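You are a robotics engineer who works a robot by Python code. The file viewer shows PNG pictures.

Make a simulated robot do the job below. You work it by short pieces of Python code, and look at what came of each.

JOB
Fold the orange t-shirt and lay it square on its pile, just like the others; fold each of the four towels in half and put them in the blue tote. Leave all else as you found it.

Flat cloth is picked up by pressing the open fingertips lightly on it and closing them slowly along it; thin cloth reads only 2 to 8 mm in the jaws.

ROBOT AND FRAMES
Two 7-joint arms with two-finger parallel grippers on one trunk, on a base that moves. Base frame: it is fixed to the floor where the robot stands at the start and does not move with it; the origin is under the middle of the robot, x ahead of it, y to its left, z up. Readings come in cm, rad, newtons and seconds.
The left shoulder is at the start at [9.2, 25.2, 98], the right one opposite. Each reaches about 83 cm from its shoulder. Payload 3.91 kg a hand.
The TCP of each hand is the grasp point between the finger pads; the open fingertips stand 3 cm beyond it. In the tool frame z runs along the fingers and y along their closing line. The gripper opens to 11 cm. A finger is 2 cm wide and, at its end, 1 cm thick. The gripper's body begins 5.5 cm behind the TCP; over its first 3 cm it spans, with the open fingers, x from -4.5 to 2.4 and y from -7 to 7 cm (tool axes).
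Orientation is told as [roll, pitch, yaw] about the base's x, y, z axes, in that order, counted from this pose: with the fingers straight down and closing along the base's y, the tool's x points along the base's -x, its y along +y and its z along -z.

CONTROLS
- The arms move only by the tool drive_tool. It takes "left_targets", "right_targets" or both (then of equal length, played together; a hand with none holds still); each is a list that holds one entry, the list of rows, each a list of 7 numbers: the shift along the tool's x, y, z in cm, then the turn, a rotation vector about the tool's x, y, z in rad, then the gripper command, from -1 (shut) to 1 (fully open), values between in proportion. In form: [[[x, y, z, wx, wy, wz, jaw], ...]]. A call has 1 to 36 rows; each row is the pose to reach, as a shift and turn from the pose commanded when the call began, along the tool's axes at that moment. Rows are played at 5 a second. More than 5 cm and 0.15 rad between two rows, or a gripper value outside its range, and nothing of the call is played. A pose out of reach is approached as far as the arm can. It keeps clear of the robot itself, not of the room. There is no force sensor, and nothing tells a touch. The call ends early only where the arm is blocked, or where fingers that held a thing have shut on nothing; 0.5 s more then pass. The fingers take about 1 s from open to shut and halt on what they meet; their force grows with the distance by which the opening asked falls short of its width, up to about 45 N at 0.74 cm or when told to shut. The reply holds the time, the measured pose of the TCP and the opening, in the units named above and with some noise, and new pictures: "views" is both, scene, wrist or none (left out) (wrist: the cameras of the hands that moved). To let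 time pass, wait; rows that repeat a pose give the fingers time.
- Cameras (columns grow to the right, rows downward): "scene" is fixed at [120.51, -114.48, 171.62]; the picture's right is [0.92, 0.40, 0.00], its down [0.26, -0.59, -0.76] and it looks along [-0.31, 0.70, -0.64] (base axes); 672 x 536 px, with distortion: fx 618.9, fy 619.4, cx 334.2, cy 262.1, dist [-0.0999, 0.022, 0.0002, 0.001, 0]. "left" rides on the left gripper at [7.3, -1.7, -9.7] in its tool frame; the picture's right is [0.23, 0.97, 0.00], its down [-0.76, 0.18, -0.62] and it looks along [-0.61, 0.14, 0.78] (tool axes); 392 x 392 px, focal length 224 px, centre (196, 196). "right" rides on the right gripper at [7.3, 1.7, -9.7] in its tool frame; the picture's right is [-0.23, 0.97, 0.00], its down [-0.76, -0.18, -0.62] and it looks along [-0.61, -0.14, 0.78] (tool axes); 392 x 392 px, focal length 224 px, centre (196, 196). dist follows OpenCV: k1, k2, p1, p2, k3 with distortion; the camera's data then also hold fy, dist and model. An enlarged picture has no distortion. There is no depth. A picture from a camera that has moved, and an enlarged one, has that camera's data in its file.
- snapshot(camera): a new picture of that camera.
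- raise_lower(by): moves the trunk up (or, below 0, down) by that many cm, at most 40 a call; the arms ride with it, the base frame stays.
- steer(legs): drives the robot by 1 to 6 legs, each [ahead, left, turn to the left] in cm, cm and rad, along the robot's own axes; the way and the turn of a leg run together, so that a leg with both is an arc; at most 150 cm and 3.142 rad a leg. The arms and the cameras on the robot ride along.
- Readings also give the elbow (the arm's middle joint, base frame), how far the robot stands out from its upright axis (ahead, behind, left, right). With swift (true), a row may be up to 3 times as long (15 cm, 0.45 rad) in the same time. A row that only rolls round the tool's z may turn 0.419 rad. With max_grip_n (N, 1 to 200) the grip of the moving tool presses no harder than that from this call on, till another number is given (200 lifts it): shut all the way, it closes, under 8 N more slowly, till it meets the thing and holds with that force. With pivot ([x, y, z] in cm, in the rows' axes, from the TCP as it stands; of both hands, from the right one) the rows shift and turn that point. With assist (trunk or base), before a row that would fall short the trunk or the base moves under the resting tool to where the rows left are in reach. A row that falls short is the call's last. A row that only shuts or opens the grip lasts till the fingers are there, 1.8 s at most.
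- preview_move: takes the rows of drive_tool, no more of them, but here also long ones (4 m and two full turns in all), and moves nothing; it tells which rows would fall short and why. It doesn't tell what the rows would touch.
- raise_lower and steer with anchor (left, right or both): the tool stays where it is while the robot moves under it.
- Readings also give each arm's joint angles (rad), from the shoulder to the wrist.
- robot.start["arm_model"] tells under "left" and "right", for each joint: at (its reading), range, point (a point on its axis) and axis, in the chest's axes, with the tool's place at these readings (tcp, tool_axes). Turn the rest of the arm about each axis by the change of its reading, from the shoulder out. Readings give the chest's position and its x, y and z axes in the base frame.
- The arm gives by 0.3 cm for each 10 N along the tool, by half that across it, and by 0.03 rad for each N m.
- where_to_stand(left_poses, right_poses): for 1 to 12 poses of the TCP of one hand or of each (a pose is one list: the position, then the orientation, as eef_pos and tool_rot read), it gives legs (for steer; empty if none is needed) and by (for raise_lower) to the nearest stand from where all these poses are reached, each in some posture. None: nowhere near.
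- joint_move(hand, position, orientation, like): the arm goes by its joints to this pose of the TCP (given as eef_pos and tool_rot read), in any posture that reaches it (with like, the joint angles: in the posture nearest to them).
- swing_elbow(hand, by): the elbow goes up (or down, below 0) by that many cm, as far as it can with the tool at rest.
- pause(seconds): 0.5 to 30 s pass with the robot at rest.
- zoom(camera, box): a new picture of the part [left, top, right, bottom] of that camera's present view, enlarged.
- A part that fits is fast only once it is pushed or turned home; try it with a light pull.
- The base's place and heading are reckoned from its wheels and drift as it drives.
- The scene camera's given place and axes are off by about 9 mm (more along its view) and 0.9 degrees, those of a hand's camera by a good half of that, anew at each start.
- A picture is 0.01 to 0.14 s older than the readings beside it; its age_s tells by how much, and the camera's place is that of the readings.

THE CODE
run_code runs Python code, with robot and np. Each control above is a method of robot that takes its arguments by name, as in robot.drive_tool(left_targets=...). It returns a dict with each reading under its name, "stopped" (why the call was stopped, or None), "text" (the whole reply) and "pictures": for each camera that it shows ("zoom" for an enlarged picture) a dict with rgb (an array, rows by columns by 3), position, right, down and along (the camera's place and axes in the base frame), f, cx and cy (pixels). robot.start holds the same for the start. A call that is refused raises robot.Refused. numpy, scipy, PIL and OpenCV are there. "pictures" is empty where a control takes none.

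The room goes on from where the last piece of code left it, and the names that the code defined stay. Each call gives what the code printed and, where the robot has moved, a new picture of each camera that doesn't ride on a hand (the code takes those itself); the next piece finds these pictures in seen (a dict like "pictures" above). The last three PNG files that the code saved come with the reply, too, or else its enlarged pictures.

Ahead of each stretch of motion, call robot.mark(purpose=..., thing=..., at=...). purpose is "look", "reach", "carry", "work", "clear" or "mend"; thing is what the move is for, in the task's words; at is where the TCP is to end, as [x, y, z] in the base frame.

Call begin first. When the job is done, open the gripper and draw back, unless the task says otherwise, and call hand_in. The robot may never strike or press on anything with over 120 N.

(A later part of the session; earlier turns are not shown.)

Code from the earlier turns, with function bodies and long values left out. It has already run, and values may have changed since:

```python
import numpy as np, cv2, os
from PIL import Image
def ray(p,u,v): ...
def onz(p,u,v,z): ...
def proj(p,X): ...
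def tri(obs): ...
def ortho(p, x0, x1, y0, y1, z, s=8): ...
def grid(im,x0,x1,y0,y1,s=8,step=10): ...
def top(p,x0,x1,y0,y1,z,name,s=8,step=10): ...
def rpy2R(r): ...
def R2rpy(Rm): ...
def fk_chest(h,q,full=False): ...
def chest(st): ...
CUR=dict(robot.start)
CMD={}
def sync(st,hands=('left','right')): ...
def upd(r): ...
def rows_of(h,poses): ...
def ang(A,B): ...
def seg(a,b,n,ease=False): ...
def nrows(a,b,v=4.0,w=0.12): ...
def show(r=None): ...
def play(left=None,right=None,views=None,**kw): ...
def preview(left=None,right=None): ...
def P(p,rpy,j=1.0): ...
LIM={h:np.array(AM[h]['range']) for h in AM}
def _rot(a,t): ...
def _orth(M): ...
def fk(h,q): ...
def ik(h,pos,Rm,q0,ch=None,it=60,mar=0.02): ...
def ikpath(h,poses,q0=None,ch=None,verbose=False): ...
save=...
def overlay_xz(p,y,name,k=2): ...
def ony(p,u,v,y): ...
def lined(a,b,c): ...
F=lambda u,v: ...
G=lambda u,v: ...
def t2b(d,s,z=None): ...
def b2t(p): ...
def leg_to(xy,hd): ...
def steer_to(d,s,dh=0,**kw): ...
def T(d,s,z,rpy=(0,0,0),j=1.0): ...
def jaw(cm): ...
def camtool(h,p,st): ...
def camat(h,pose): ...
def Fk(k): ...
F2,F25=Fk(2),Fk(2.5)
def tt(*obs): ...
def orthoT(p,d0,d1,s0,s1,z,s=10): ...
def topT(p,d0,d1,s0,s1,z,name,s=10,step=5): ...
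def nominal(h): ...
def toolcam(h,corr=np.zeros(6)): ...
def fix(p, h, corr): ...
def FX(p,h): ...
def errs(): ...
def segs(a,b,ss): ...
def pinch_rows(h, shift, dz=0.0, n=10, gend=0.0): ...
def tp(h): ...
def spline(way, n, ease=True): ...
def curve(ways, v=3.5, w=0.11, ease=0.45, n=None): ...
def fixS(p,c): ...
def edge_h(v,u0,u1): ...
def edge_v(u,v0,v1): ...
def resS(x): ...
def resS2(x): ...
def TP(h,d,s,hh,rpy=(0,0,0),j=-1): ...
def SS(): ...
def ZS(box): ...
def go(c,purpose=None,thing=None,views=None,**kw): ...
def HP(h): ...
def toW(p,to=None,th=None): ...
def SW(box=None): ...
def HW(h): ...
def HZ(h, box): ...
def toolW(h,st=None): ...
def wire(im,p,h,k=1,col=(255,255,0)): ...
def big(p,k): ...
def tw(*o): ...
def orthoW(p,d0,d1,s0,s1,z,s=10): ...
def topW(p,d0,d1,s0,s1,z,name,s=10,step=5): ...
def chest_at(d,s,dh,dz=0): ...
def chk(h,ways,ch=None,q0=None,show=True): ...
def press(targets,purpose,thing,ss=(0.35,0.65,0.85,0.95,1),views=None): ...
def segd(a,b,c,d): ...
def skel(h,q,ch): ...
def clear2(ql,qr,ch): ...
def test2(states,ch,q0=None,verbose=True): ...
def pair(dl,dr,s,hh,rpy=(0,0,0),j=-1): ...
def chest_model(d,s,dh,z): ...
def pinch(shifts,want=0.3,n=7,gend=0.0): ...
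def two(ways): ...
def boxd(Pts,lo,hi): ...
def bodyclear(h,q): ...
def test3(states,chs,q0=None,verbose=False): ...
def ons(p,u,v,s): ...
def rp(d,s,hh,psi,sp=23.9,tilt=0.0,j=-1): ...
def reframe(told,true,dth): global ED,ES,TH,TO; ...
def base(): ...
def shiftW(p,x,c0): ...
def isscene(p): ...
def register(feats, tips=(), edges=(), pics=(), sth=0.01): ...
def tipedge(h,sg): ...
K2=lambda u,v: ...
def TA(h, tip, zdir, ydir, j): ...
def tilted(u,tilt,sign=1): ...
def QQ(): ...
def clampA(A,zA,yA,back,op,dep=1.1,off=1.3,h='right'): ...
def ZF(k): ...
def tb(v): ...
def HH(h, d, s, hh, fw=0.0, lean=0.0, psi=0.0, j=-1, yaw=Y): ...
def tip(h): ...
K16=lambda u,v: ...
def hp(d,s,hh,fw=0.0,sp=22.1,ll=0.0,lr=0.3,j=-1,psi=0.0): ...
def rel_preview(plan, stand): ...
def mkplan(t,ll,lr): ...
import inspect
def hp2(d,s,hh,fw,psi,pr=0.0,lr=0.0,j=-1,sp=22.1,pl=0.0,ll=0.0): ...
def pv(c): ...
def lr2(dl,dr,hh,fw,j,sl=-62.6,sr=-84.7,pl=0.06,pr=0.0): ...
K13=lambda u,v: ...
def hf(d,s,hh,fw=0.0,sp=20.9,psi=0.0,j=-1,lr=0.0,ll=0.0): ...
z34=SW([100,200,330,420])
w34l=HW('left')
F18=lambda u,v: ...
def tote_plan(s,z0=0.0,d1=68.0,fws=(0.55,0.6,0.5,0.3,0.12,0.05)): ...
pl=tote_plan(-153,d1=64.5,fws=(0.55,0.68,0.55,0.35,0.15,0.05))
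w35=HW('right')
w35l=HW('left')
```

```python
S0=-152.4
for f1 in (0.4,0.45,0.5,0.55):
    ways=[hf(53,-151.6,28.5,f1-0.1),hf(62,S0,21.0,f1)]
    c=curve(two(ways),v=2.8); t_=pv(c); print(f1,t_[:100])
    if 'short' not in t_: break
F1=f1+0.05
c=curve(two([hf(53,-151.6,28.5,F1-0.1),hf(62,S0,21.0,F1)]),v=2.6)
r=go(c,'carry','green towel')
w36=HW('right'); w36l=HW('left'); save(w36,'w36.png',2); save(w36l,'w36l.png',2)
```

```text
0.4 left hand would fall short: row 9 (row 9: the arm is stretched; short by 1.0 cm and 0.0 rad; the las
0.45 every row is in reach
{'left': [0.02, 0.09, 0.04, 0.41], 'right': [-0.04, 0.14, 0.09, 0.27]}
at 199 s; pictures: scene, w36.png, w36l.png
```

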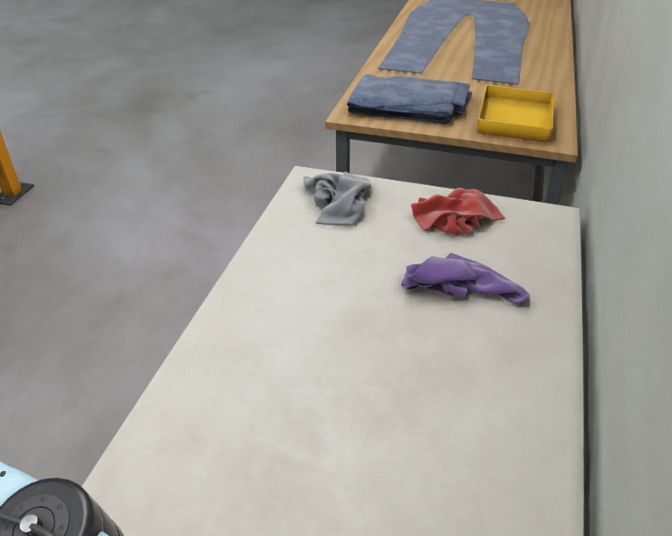

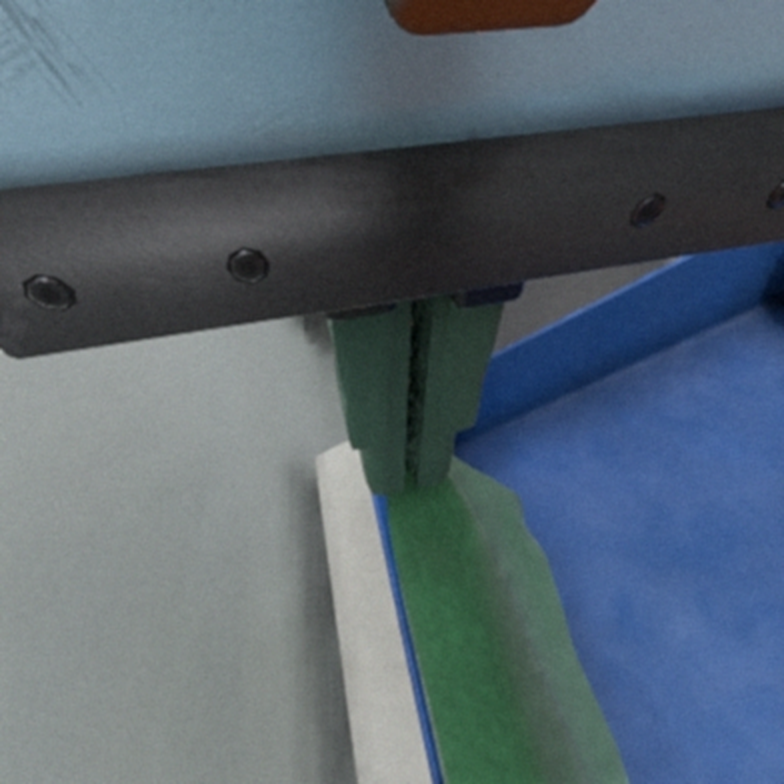

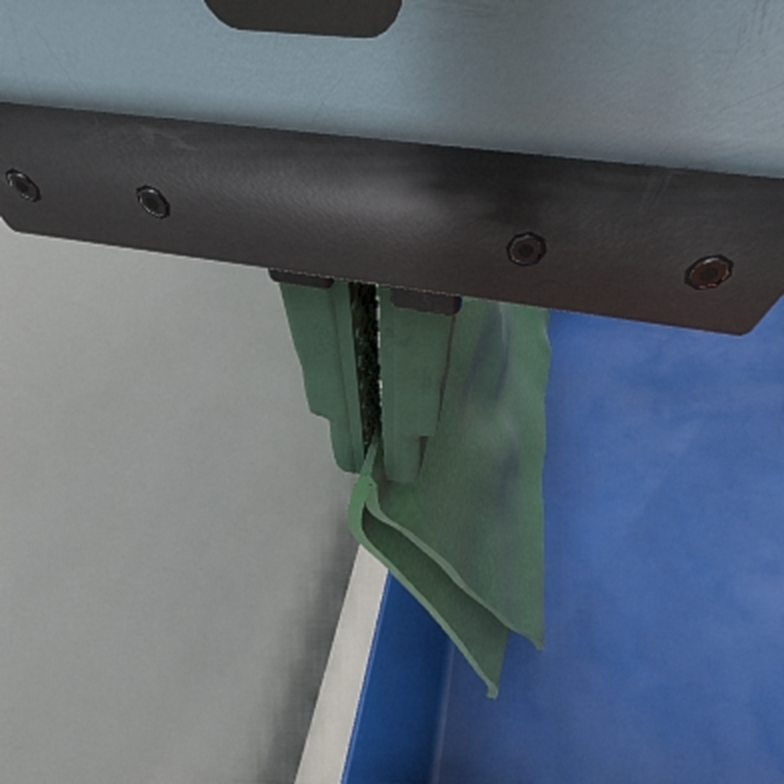

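```python
print(tip('left'),tip('right'))
for z in (82,83,84): print(z,'far end',onz(w36l,*F2(492,697),z),'near end',onz(w36l,*F2(541,648),z),'R near',onz(w36,*F2(517,492),z),onz(w36,*F2(620,770),z))
print('far floor line',onz(w36l,*F2(440,770),80.5),'rim',onz(w36l,*F2(345,770),89),onz(w36l,*F2(388,575),89),onz(w36,*F2(432,770),89))
print('R floor',onz(w36,*F2(465,440),80.6),onz(w36,*F2(765,312),80.6))
print(tw((w35,*F2(181,562)),(w36,*F2(455,447))))
```

```text
[  62.   -141.95  101.15] [  62.   -162.85  101.4 ]
82 far end [  64.33 -137.93   82.  ] near end [  61.67 -140.72   82.  ] R near [  61.12 -167.79   82.  ] [  62.05 -152.57   82.  ]
83 far end [  63.98 -137.82   83.  ] near end [  61.42 -140.51   83.  ] R near [  61.01 -167.41   83.  ] [  61.91 -152.68   83.  ]
84 far end [  63.63 -137.7    84.  ] near end [  61.16 -140.29   84.  ] R near [  60.91 -167.03   84.  ] [  61.78 -152.78   84.  ]
far floor line [  67.56 -134.17   80.5 ] rim [  68.35 -133.36   89.  ] [  68.31 -141.92   89.  ] [  68.96 -154.84   89.  ]
R floor [  63.44 -174.1    80.6 ] [  40.72 -173.1    80.6 ]
(array([  62.84, -169.67,   88.82]), array([0.26, 0.26]))
at 199 s; pictures: none, as the robot has not moved
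```

```python
ways=[hf(65.3,S0,19.4,0.66),hf(60.3,S0,17.0,0.54),hf(53.3,S0,12,0.34),hf(48.3,S0,6.2,0.17),hf(46.2,S0,2.8,0.1)]
c=curve(two(ways),v=2.3,w=0.08); print(len(c['left']))
r=go(c,'carry','green towel')
w37=HW('right'); w37l=HW('left'); save(w37,'w37.png',2); save(w37l,'w37l.png',2)
```

```text
13
{'left': [0.09, 0.06, 0.1, 0.41], 'right': [-0.03, 0.06, 0.11, 0.24]}
at 203 s; pictures: scene, w37.png, w37l.png
```

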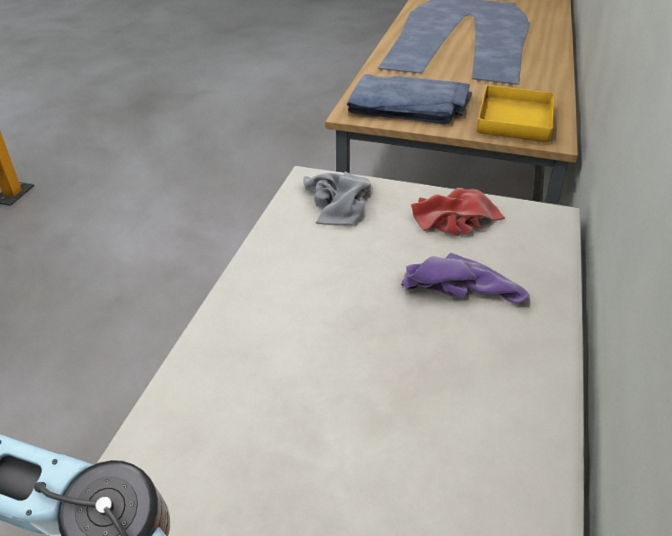

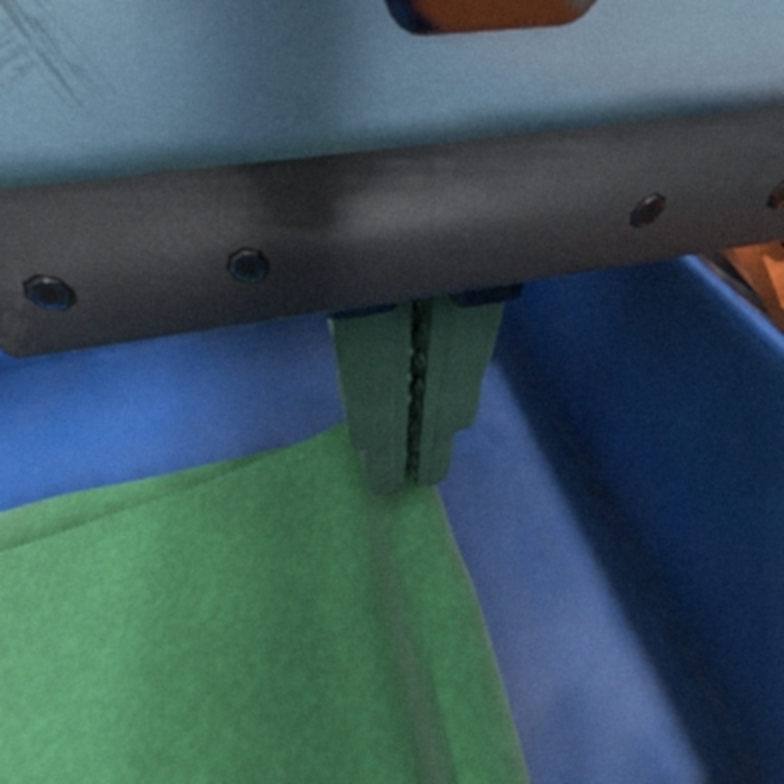

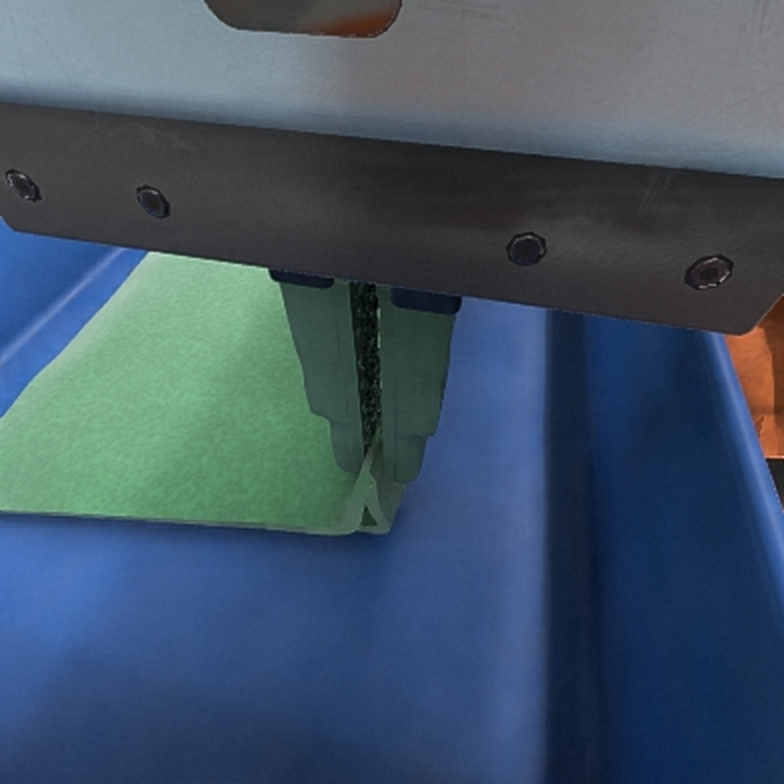

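```python
print(tip('left'),tip('right'))
print('L floor line',onz(w37l,*F2(580,600),80.5),onz(w37l,*F2(548,600),80.5),'rim',onz(w37l,*F2(740,470),89),onz(w37l,*F2(722,335),89),onz(w37l,*F2(783,545),89))
print('R floor line',onz(w37,*F2(600,540),80.7),'rim',onz(w37,*F2(690,262),89),onz(w37,*F2(783,350),89))
print('rim tri',tw((w37l,*F2(783,545)),(w35l,*F2(505,590))))
# rim line height from two left views
def plane(p,a,b):
    o,d1=ray(p,*a); _,d2=ray(p,*b); n=np.cross(d1,d2); return n/np.linalg.norm(n),o
n1,o1=plane(w37l,F2(722,335),F2(783,545)); n2,o2=plane(w35l,F2(518,310),F2(497,770))
for s_ in(-142,-150):
    A=np.array([[n1[0],n1[2]],[n2[0],n2[2]]]); b=np.array([n1@o1-n1[1]*s_,n2@o2-n2[1]*s_]); print(s_,np.linalg.solve(A,b))
print('nose',onz(w37l,*F2(389,530),81),'ends',onz(w37l,*F2(30,385),81),onz(w37l,*F2(148,255),81))
```

```text
[  46.2  -141.95   82.95] [  46.2  -162.85   83.2 ]
L floor line [  39.75 -139.17   80.5 ] [  40.65 -138.99   80.5 ] rim [  39.45 -138.7    89.  ] [  39.11 -141.51   89.  ] [  39.21 -137.66   89.  ]
R floor line [  40.49 -159.61   80.7 ] rim [  39.12 -162.68   89.  ] [  39.15 -159.93   89.  ]
rim tri (array([  37.95, -141.11,   86.61]), array([2.12, 2.12]))
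-142 [38.54 88.1 ]
-150 [38.6  88.53]
nose [  45.69 -140.02   81.  ] ends [  63.64 -143.73   81.  ] [  63.95 -154.09   81.  ]
at 203 s; pictures: none, as the robot has not moved
```

```python
w0=(CMD['left'],CMD['right'])
w1=hf(44.5,S0,2.5,0.06); w2=hf(44.5,S0,2.7,0.05,j=jaw(1.5)); w3=hf(44.4,S0,3.4,0.04,j=jaw(1.8)); w4=hf(44.5,S0,5.5,0.03,j=jaw(1.8))
c={h:segs(w0[i],w1[i],(0.45,1))+[w2[i],w3[i],w4[i]] for i,h in enumerate(('left','right'))}
old=dict(CMD); CMD['left'],CMD['right']=w4
c2=curve(two([hf(45,S0,13,0.08,j=jaw(2.2)),hf(43,-150.5,24,0.2,sp=24,j=jaw(3.8))]),v=3.6,ease=0.3); CMD.update(old)
c={h:c[h]+c2[h] for h in c}
r=go(c,'clear','green towel')
w38=HW('right'); w38l=HW('left'); save(w38,'w38.png',2); save(w38l,'w38l.png',2)
topW(w38l,35,75,-178,-128,81.2,'t38.png',14)
```

```text
{'left': [-0.01, 0.06, 0.03, 3.81], 'right': [-0.04, 0.09, 0.02, 3.84]}
at 206 s; pictures: scene, w38.png, w38l.png, t38.png
```

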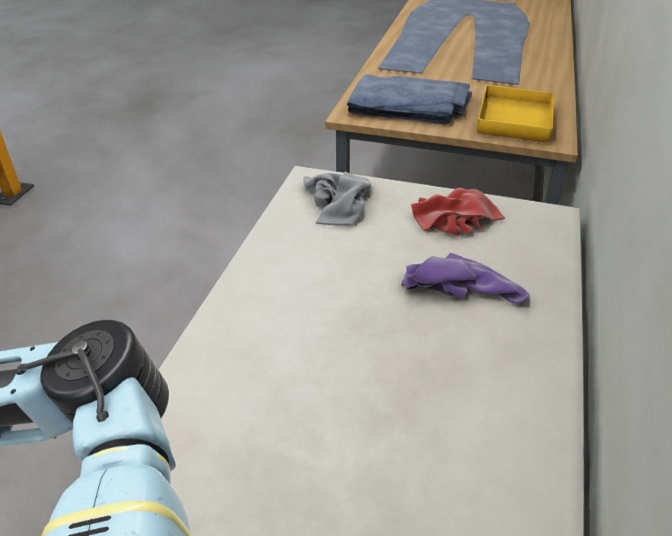

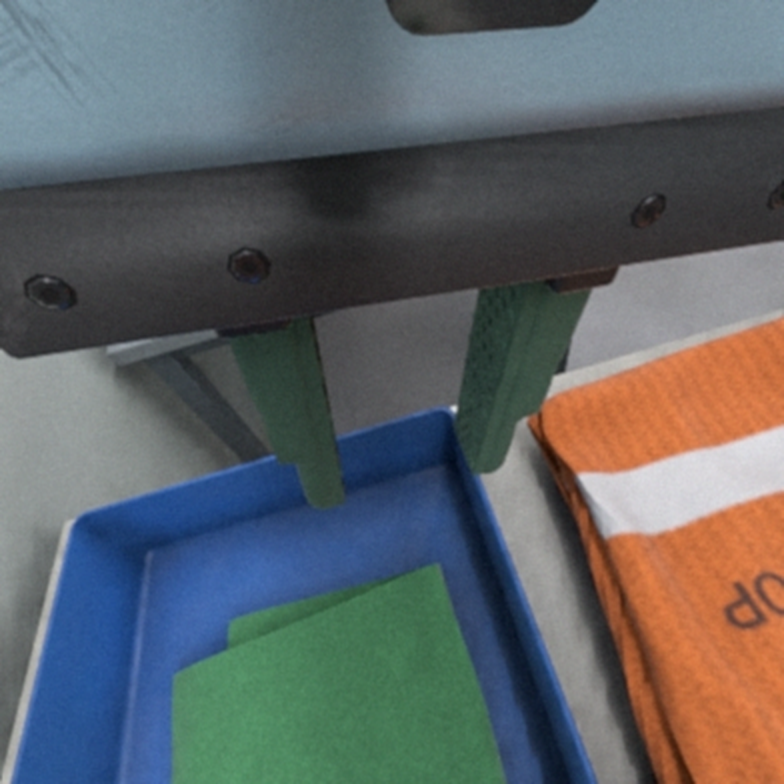

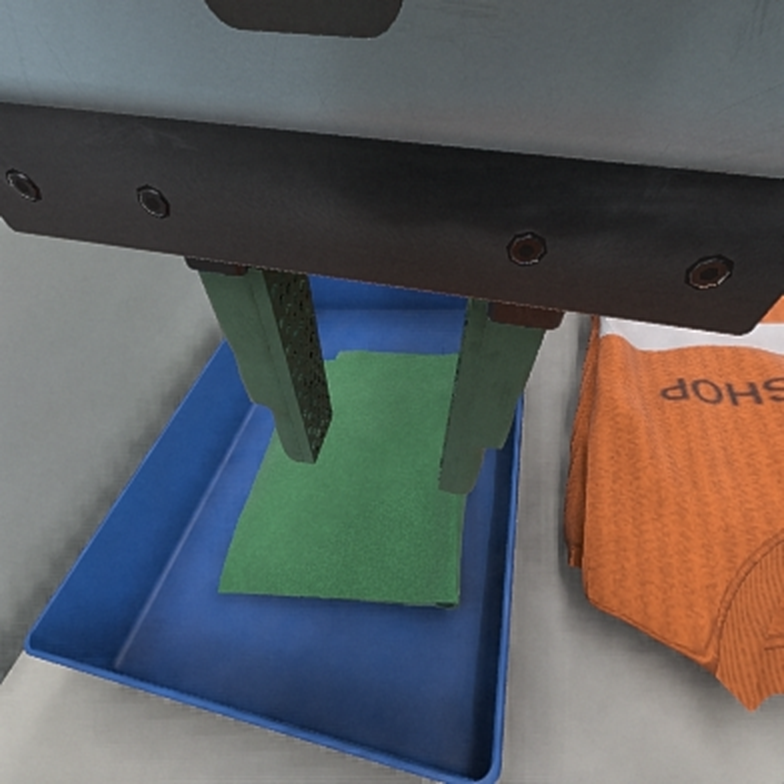

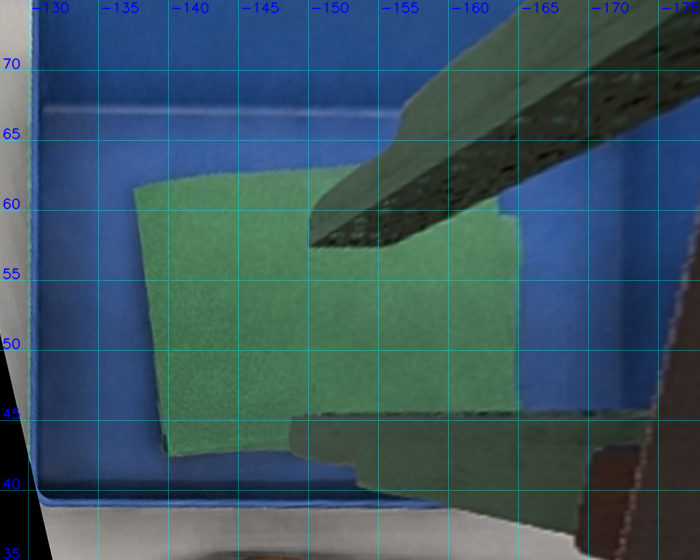

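```python
topW(w38,35,75,-178,-150,81.2,'t38r.png',18)
za=HZ('left',[95,245,245,335]); save(za,'za.png',2.6)
zb=HZ('right',[70,260,260,392]); save(zb,'zb.png',2.2)
for n,uv in dict(top=(174,676),bot=(229,622),fold=(439,563),fold2=(505,780),far=(173,780)).items(): print(n,onz(w38,*F2(*uv),81.2))
for n,uv in dict(top=(219,591),fold=(459,606),bot=(339,352)).items(): print(n,onz(w38l,*F2(*uv),81.1))
print(tw((w38,*F2(229,622)),(w38l,*F2(339,352))))
```

```text
top [  64.57 -163.34   81.2 ]
bot [  60.25 -165.94   81.2 ]
fold [  43.25 -165.66   81.2 ]
fold2 [  43.07 -152.66   81.2 ]
far [  64.18 -157.24   81.2 ]
top [  61.54 -137.69   81.1 ]
fold [  42.36 -139.94   81.1 ]
bot [  59.64 -165.01   81.1 ]
(array([  60.71, -166.35,   79.78]), array([0.23, 0.23]))
at 206 s; pictures: t38r.png, za.png, zb.png
```

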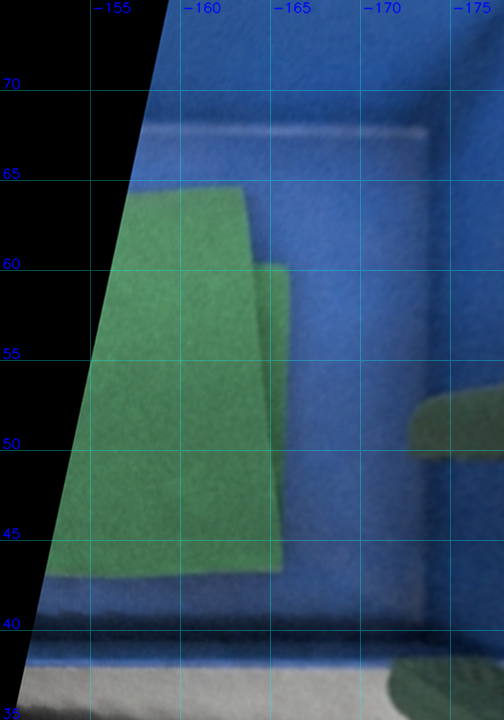

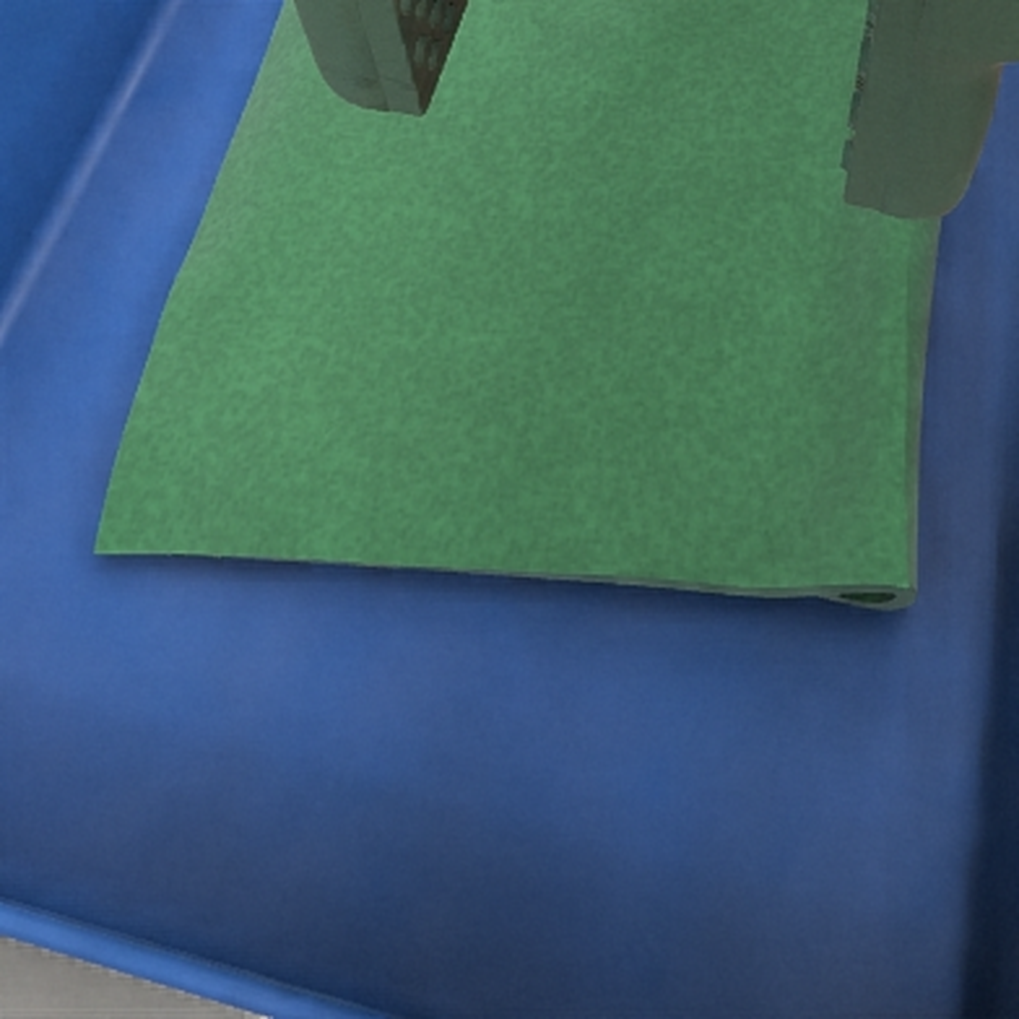

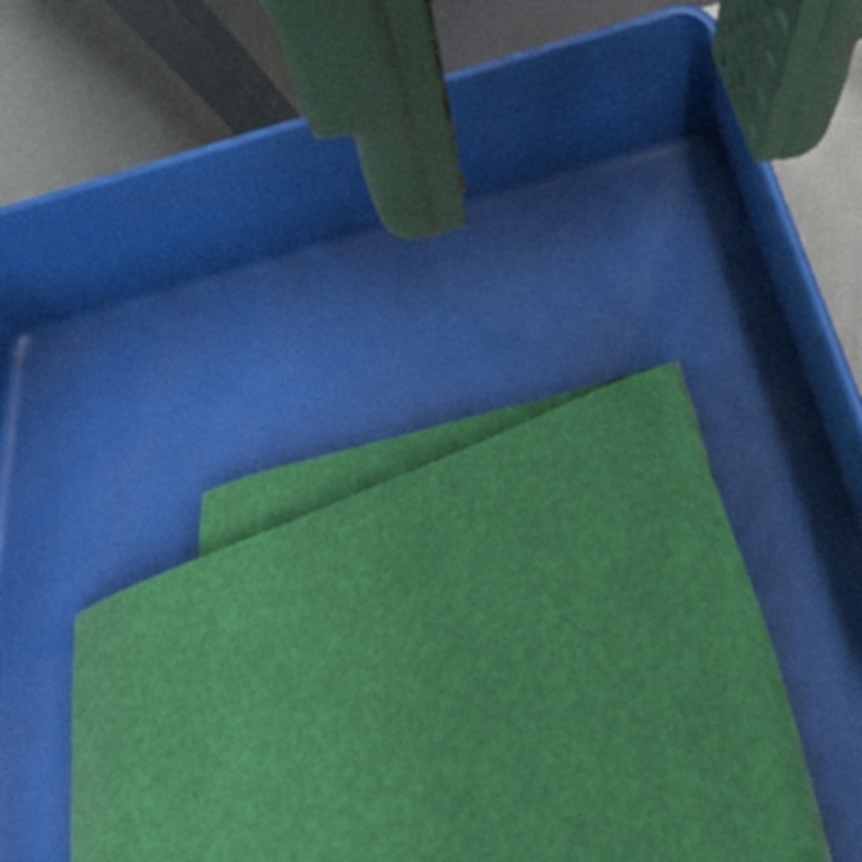

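```python
c=curve({'right':[HH('right',49,-161.5,13,0.1,0,0,jaw(2.0)),HH('right',52,-161,4.5,0.05,0,0,jaw(1.2))]},v=3.4,ease=0.3)
last=HH('right',52,-161,1.0,0.05,0,0,jaw(1.2))
c['right']+=segs(c['right'][-1],last,(0.45,0.75,0.92,1))
r=go(c,'mend','green towel')
w39=HW('right'); w39l=HW('left'); save(w39,'w39.png',2); save(w39l,'w39l.png',2)
```

```text
{'left': [0.05, 0.1, 0.07, 3.81], 'right': [-0.04, 0.09, 0.18, 1.12]}
at 209 s; pictures: scene, w39.png, w39l.png
```

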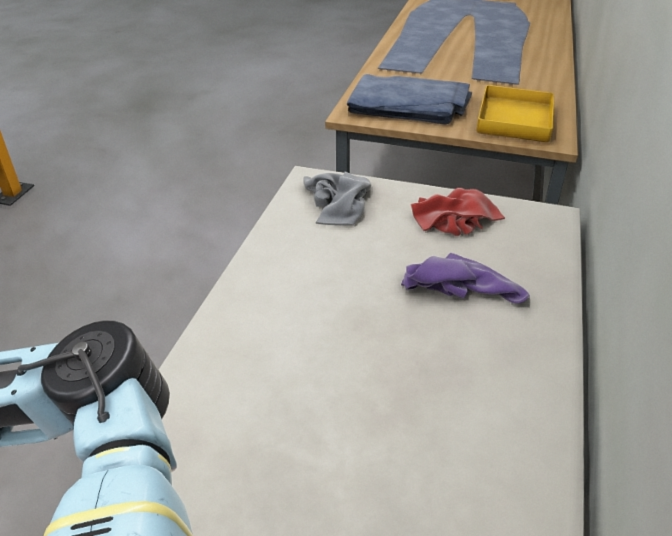

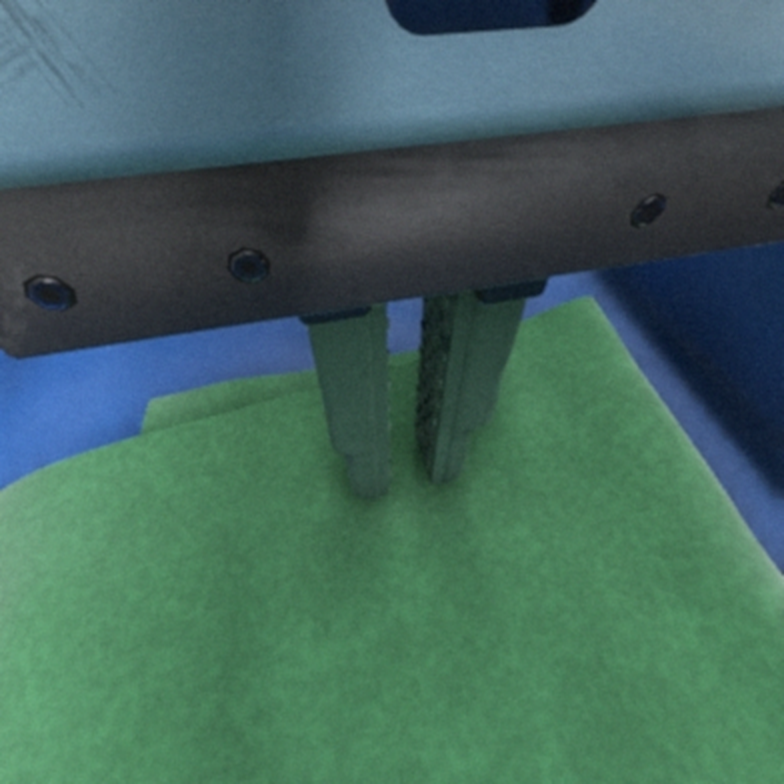

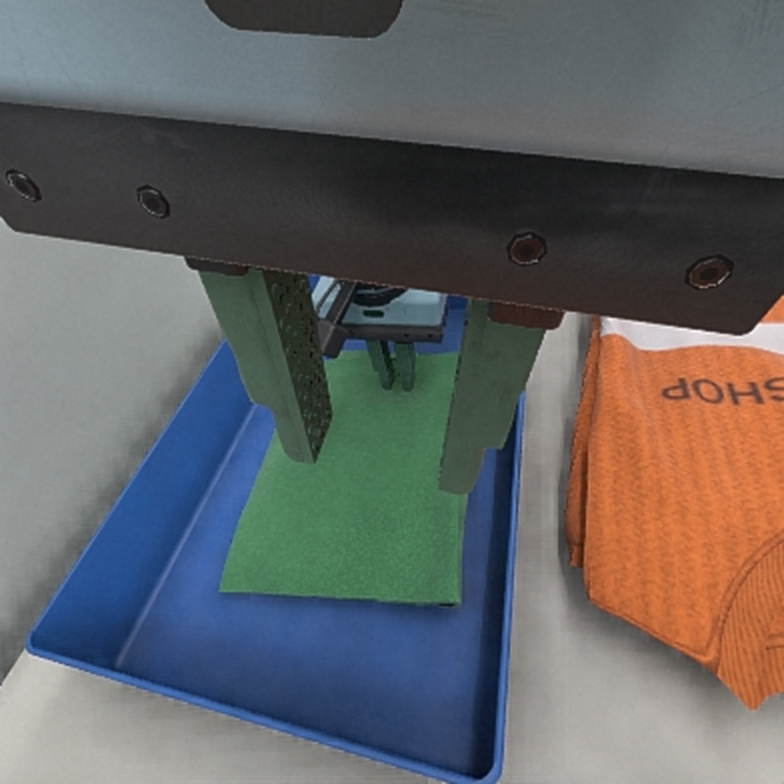

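```python
print('before: bot',onz(w39,*F2(149,400),81.1),'fold',onz(w39,*F2(591,297),81.6))
c={'right':segs(CMD['right'],HH('right',50.5,-161.5,1.0,0.05,0,-0.06,jaw(1.2)),(0.25,0.6,0.9,1))}
r=go(c,'mend','green towel')
w40=HW('right'); w40l=HW('left'); save(w40,'w40.png',2); save(w40l,'w40l.png',2)
```

```text
before: bot [  60.34 -166.05   81.1 ] fold [  42.61 -166.34   81.6 ]
{'left': [0.06, 0.1, 0.08, 3.81], 'right': [-0.05, 0.14, 0.19, 1.12]}
at 210 s; pictures: scene, w40.png, w40l.png
```

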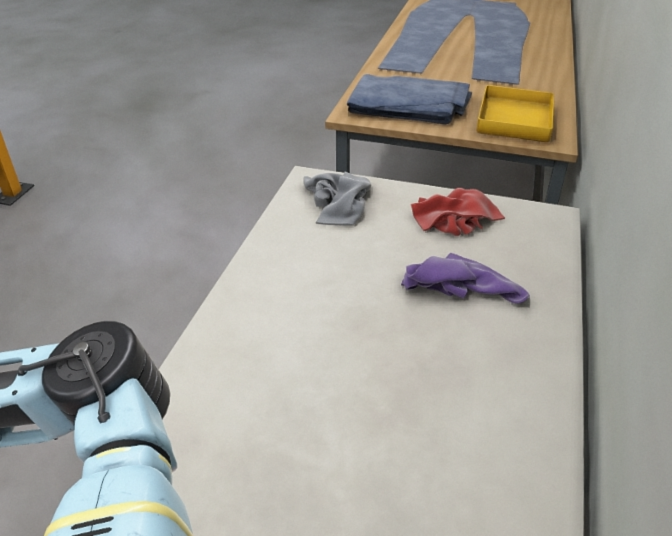

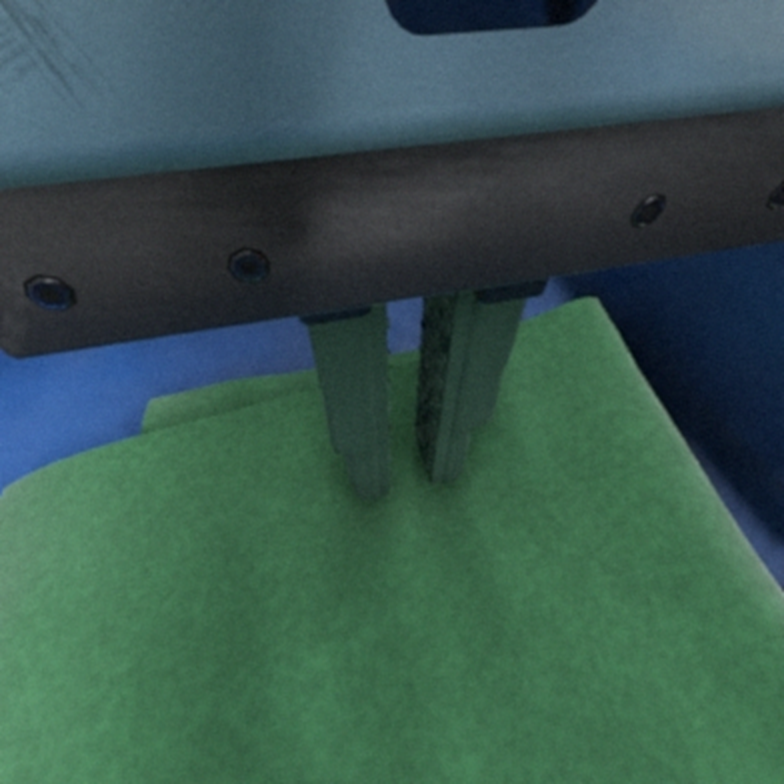

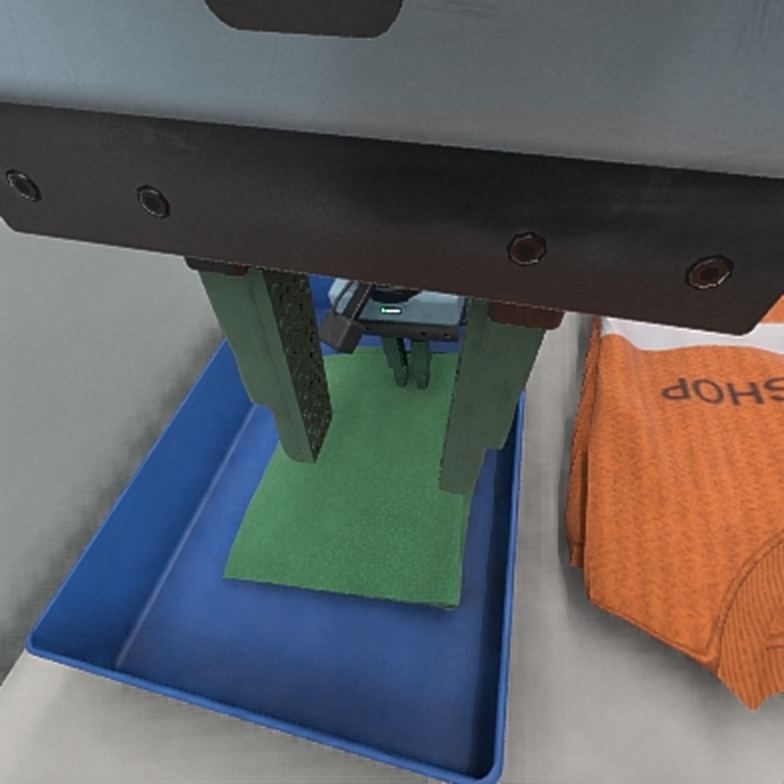

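```python
print('bot',onz(w40,*F2(149,400),81.1),'fold',onz(w40,*F2(597,298),81.6),'L top',onz(w40l,*F2(223,577),81.3),'L fold',onz(w40l,*F2(459,607),81.1))
print(base(),CUR['chest position'])
for z in (118.5,113,107,102):
    ch=chest_model(-13.3,-147.5,0,z); row=[]
    for fw in (0,0.1,0.2):
        st=[(HH('left',55,-140,10,0.2),HH('right',55,-162,10,0.2)),(HH('left',60.3,-139.8,0.5,fw),HH('right',61.8,-162.5,0.5,fw))]
        t_=test3(st,ch,QQ()); row.append('fw %.1f err %.2f q4 %.2f %.2f'%(fw,t_[0],t_[4]['left'][3],t_[4]['right'][3]))
    print(z,row)
print(LIM['left'])
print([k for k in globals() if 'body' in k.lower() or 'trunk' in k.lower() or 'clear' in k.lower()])
```

```text
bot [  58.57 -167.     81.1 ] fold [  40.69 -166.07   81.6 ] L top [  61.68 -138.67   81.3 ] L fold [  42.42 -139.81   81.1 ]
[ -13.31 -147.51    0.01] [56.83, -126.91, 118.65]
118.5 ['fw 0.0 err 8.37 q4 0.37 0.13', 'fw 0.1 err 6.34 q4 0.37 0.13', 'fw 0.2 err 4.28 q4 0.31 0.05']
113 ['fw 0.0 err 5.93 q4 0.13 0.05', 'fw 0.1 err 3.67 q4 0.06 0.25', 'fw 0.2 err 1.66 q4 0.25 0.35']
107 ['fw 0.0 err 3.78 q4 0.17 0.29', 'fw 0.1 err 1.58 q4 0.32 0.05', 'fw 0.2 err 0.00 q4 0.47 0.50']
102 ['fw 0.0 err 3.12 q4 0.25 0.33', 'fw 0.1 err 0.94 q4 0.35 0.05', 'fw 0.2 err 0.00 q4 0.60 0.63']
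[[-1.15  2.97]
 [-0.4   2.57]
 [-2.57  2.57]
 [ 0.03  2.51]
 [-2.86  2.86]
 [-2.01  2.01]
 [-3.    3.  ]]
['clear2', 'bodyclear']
at 210 s; pictures: none, as the robot has not moved
```

```python
def sg_(l,r_,hh,fw,j=-1,ll=0.1,lr=0.04,psi=0.0): return (HH('left',l[0],l[1],hh,fw,ll,psi,j,yaw=0),HH('right',r_[0],r_[1],hh,fw,lr,psi,j,yaw=0))
for fw in (0.45,0.5,0.55,0.6):
    pl=[(HH('left',47,-139,19,0.3,0,0,jaw(3),yaw=-1.1),HH('right',53.5,-163,6,0.15,0,0,jaw(3),yaw=-1.3)),sg_((61,-141.5),(64,-163),6,fw,jaw(3)),sg_((61,-141.5),(64.5,-163),1,fw,jaw(3)),
        sg_((56,-143),(58,-162),12,fw+0.1),sg_((45.5,-143.5),(45.5,-162.3),17.5,0.8),sg_((54,-143.5),(54,-162.3),13.5,0.65),sg_((61,-144),(60.5,-163),1.3,fw)]
    t_=test3(pl,chest(CUR),QQ())
    print(fw,np.round(t_[:4],2),robot.preview_move(left_targets=[rows_of('left',[w[0] for w in pl])],right_targets=[rows_of('right',[w[1] for w in pl])])['text'][:330])
```

```text
0.45 [27.14  3.69 11.81 -0.4 ] left hand would fall short: row 7 (row 7: the arm is stretched; short by 0.8 cm and 0.017 rad; the last pose is in reach with the trunk moved by -5.0 cm; with assist the robot looks for a place from which the rows are in reach)
right hand would fall short: row 3 (row 3: the arm is stretched; short by 4.7 cm and 0.0 rad; another 
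0.5 [27.4   3.43 12.93 -0.4 ] right hand would fall short: row 3 (row 3: the arm is stretched; short by 1.7 cm and 0.0 rad; another posture of the arm reaches the last pose; with assist the robot looks for a place from which the rows are in reach)
0.55 [ 0.04  3.23 15.5  -0.26] every row is in reach
0.6 [ 0.    3.23 16.07  0.03] every row is in reach
at 210 s; pictures: scene
```

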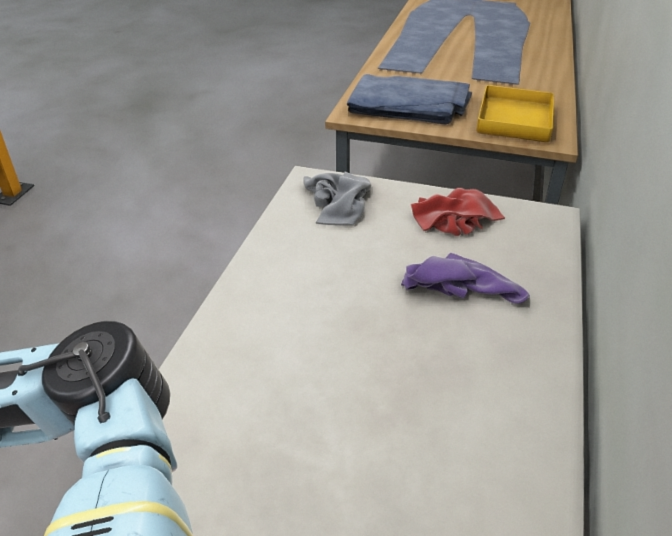

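```python
c={'right':segs(CMD['right'],HH('right',52.7,-162.8,1.0,0.07,0,0.0,jaw(1.2)),(0.2,0.55,0.88,1))}
r=go(c,'mend','green towel')
w41=HW('right'); w41l=HW('left')
Image.fromarray(np.hstack([big(w41l,2)[::-1,::-1],big(w41,2)[::-1,::-1]])).save('w41.png')
```

```text
{'left': [0.05, 0.12, 0.06, 3.81], 'right': [-0.13, 0.18, 0.21, 1.12]}
at 211 s; pictures: scene, w41.png
```

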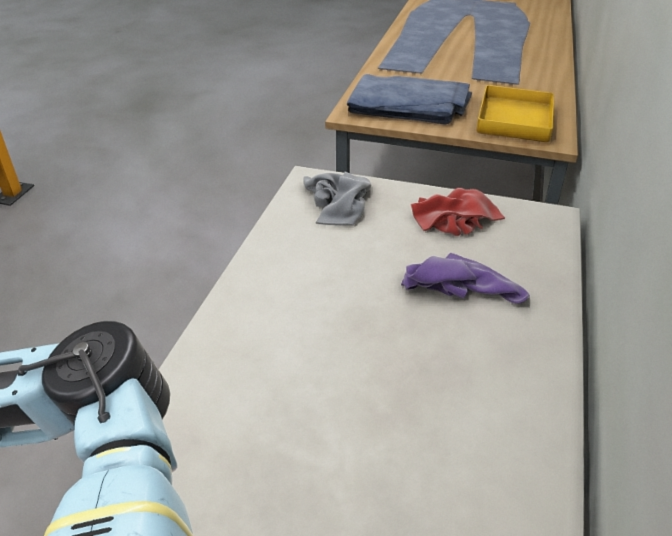

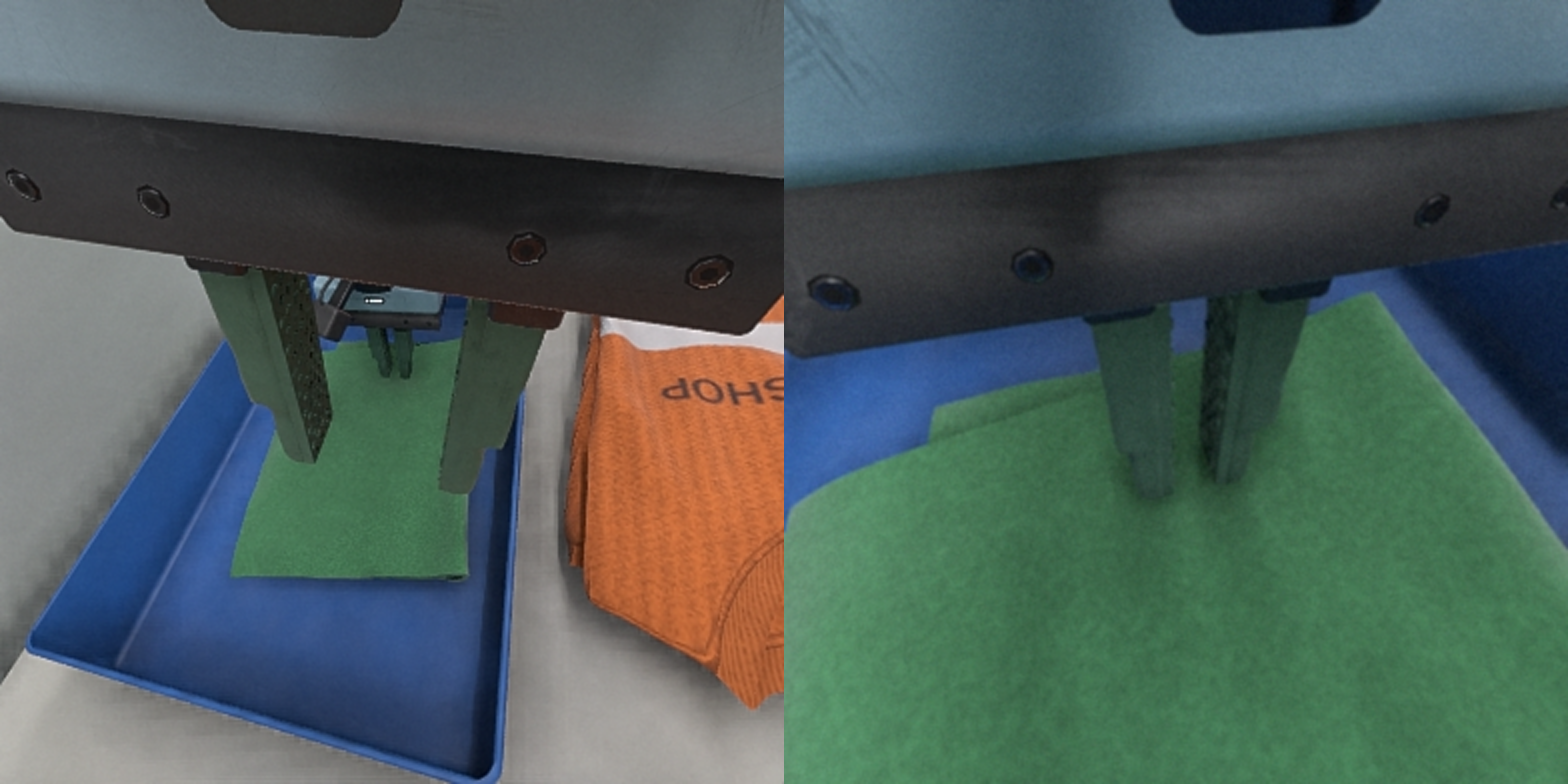

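```python
Lt=onz(w41l,*F2(232,576),81.1); Lf=onz(w41l,*F2(467,580),81.2); Rb=onz(w41,*F2(149,408),81.1); Rf=onz(w41,*F2(589,292),81.6); Rt_=onz(w41,*F2(8,505),81.1)
print(Lt,Lf,Rb,Rf,Rt_)
ways=[(HH('left',45,-139,22,0.25,0,0,jaw(3.5),yaw=-1.35),HH('right',53,-162.8,5,0.12,0,0,jaw(2),yaw=-1.45)),
      (HH('left',52,-140,14,0.4,0.05,0,jaw(3),yaw=-0.65),HH('right',58,-163,7,0.38,0.02,0,jaw(3.2),yaw=-0.7)),
      (HH('left',59.5,-140.9,5,0.52,0.1,0,jaw(2.8),yaw=0),HH('right',63,-163,5,0.58,0.03,0,jaw(3.5),yaw=0))]
old=dict(CMD)
first={'left':segs(CMD['left'],ways[0][0],(0.4,1)),'right':segs(CMD['right'],ways[0][1],(0.35,1))}
CMD['left'],CMD['right']=ways[0]
c2=curve(two(ways[1:]),v=3.5,w=0.125,ease=0.25); CMD.update(old)
c={h:first[h]+c2[h] for h in first}; print(len(c['left']))
r=go(c,'mend','green towel')
w42=HW('right'); w42l=HW('left'); save(w42,'w42.png',2); save(w42l,'w42l.png',2)
```

```text
[  61.02 -138.89   81.1 ] [  42.06 -141.72   81.2 ] [  61.05 -167.54   81.1 ] [  43.33 -168.13   81.6 ] [  65.25 -164.71   81.1 ]
15
{'left': [0.03, 0.1, 0.07, 2.92], 'right': [-0.0, 0.09, 0.09, 3.33]}
at 215 s; pictures: scene, w42.png, w42l.png
```

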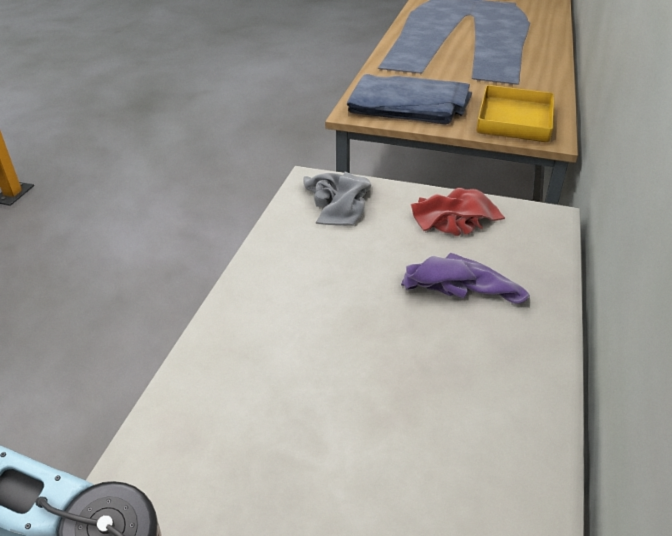

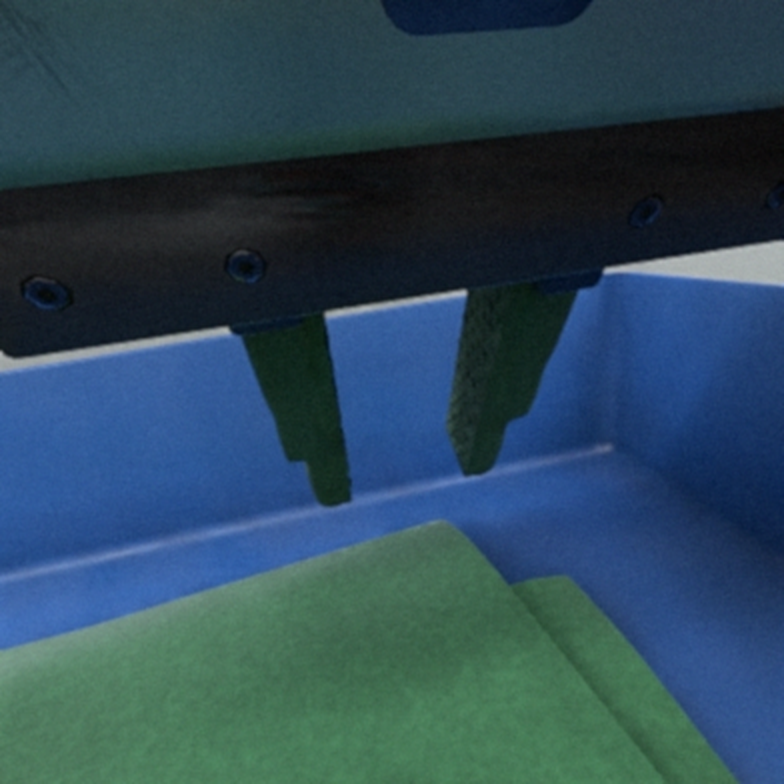

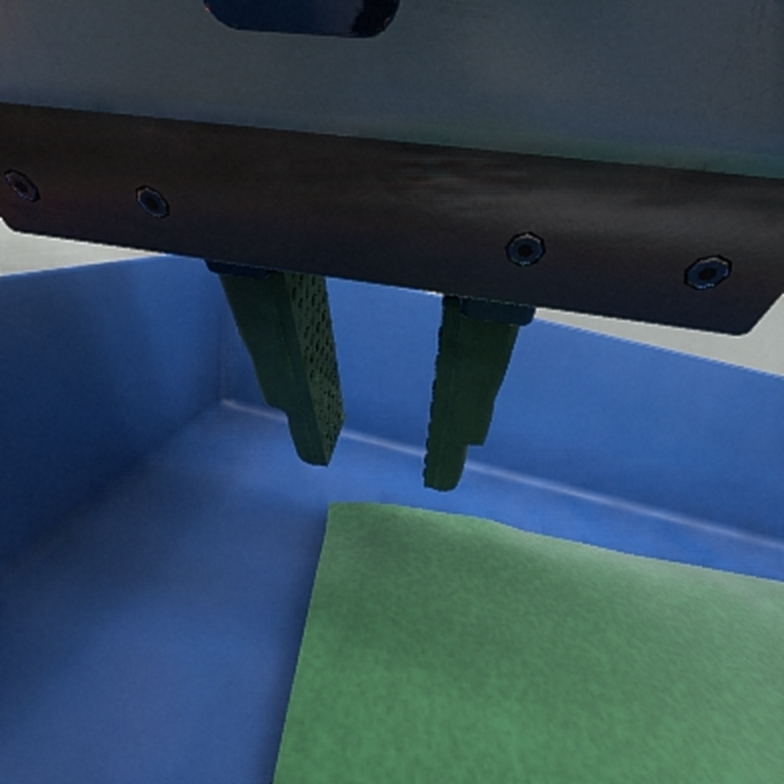

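```python
print('Lt',tw((w42l,*F2(329,502)),(w41l,*F2(232,576))), onz(w42l,*F2(329,502),81.0),onz(w42l,*F2(329,502),81.4))
print('Rb',tw((w42,*F2(568,575)),(w41,*F2(149,408))), onz(w42,*F2(568,575),81.1))
print('Rt',onz(w42,*F2(443,520),81.1),'edge',onz(w42,*F2(508,585),81.3))
print('L bump',onz(w42l,*F2(482,519),81.0),'L edge',onz(w42l,*F2(312,600),81.2),'far',onz(w42l,*F2(400,507),81.2),onz(w42l,*F2(640,556),81.1))
print('floor corner L',onz(w42l,*F2(226,404),80.6),'R',onz(w42,*F2(608,447),80.8))
za=HZ('left',[150,215,280,310]); 
im=za['rgb'][::-1,::-1].astype(float); im=np.clip((im-30)*2.0,0,255).astype(np.uint8); Image.fromarray(im).resize((im.shape[1]*3,im.shape[0]*3),Image.LANCZOS).save('za.png')
```

```text
Lt (array([  61.2 , -139.02,   80.97]), array([0.12, 0.12])) [  61.3 -139.1   81. ] [  60.79 -139.18   81.4 ]
Rb (array([  60.79, -167.12,   81.59]), array([0.02, 0.02])) [  61.29 -167.42   81.1 ]
Rt [  65.59 -164.48   81.1 ] edge [  61.31 -165.38   81.3 ]
L bump [  62.73 -145.34   81.  ] L edge [  56.5 -139.9   81.2] far [  61.86 -141.88   81.2 ] [  62.83 -151.94   81.1 ]
floor corner L [  67.58 -131.63   80.6 ] R [  68.67 -173.92   80.8 ]
at 215 s; pictures: za.png
```

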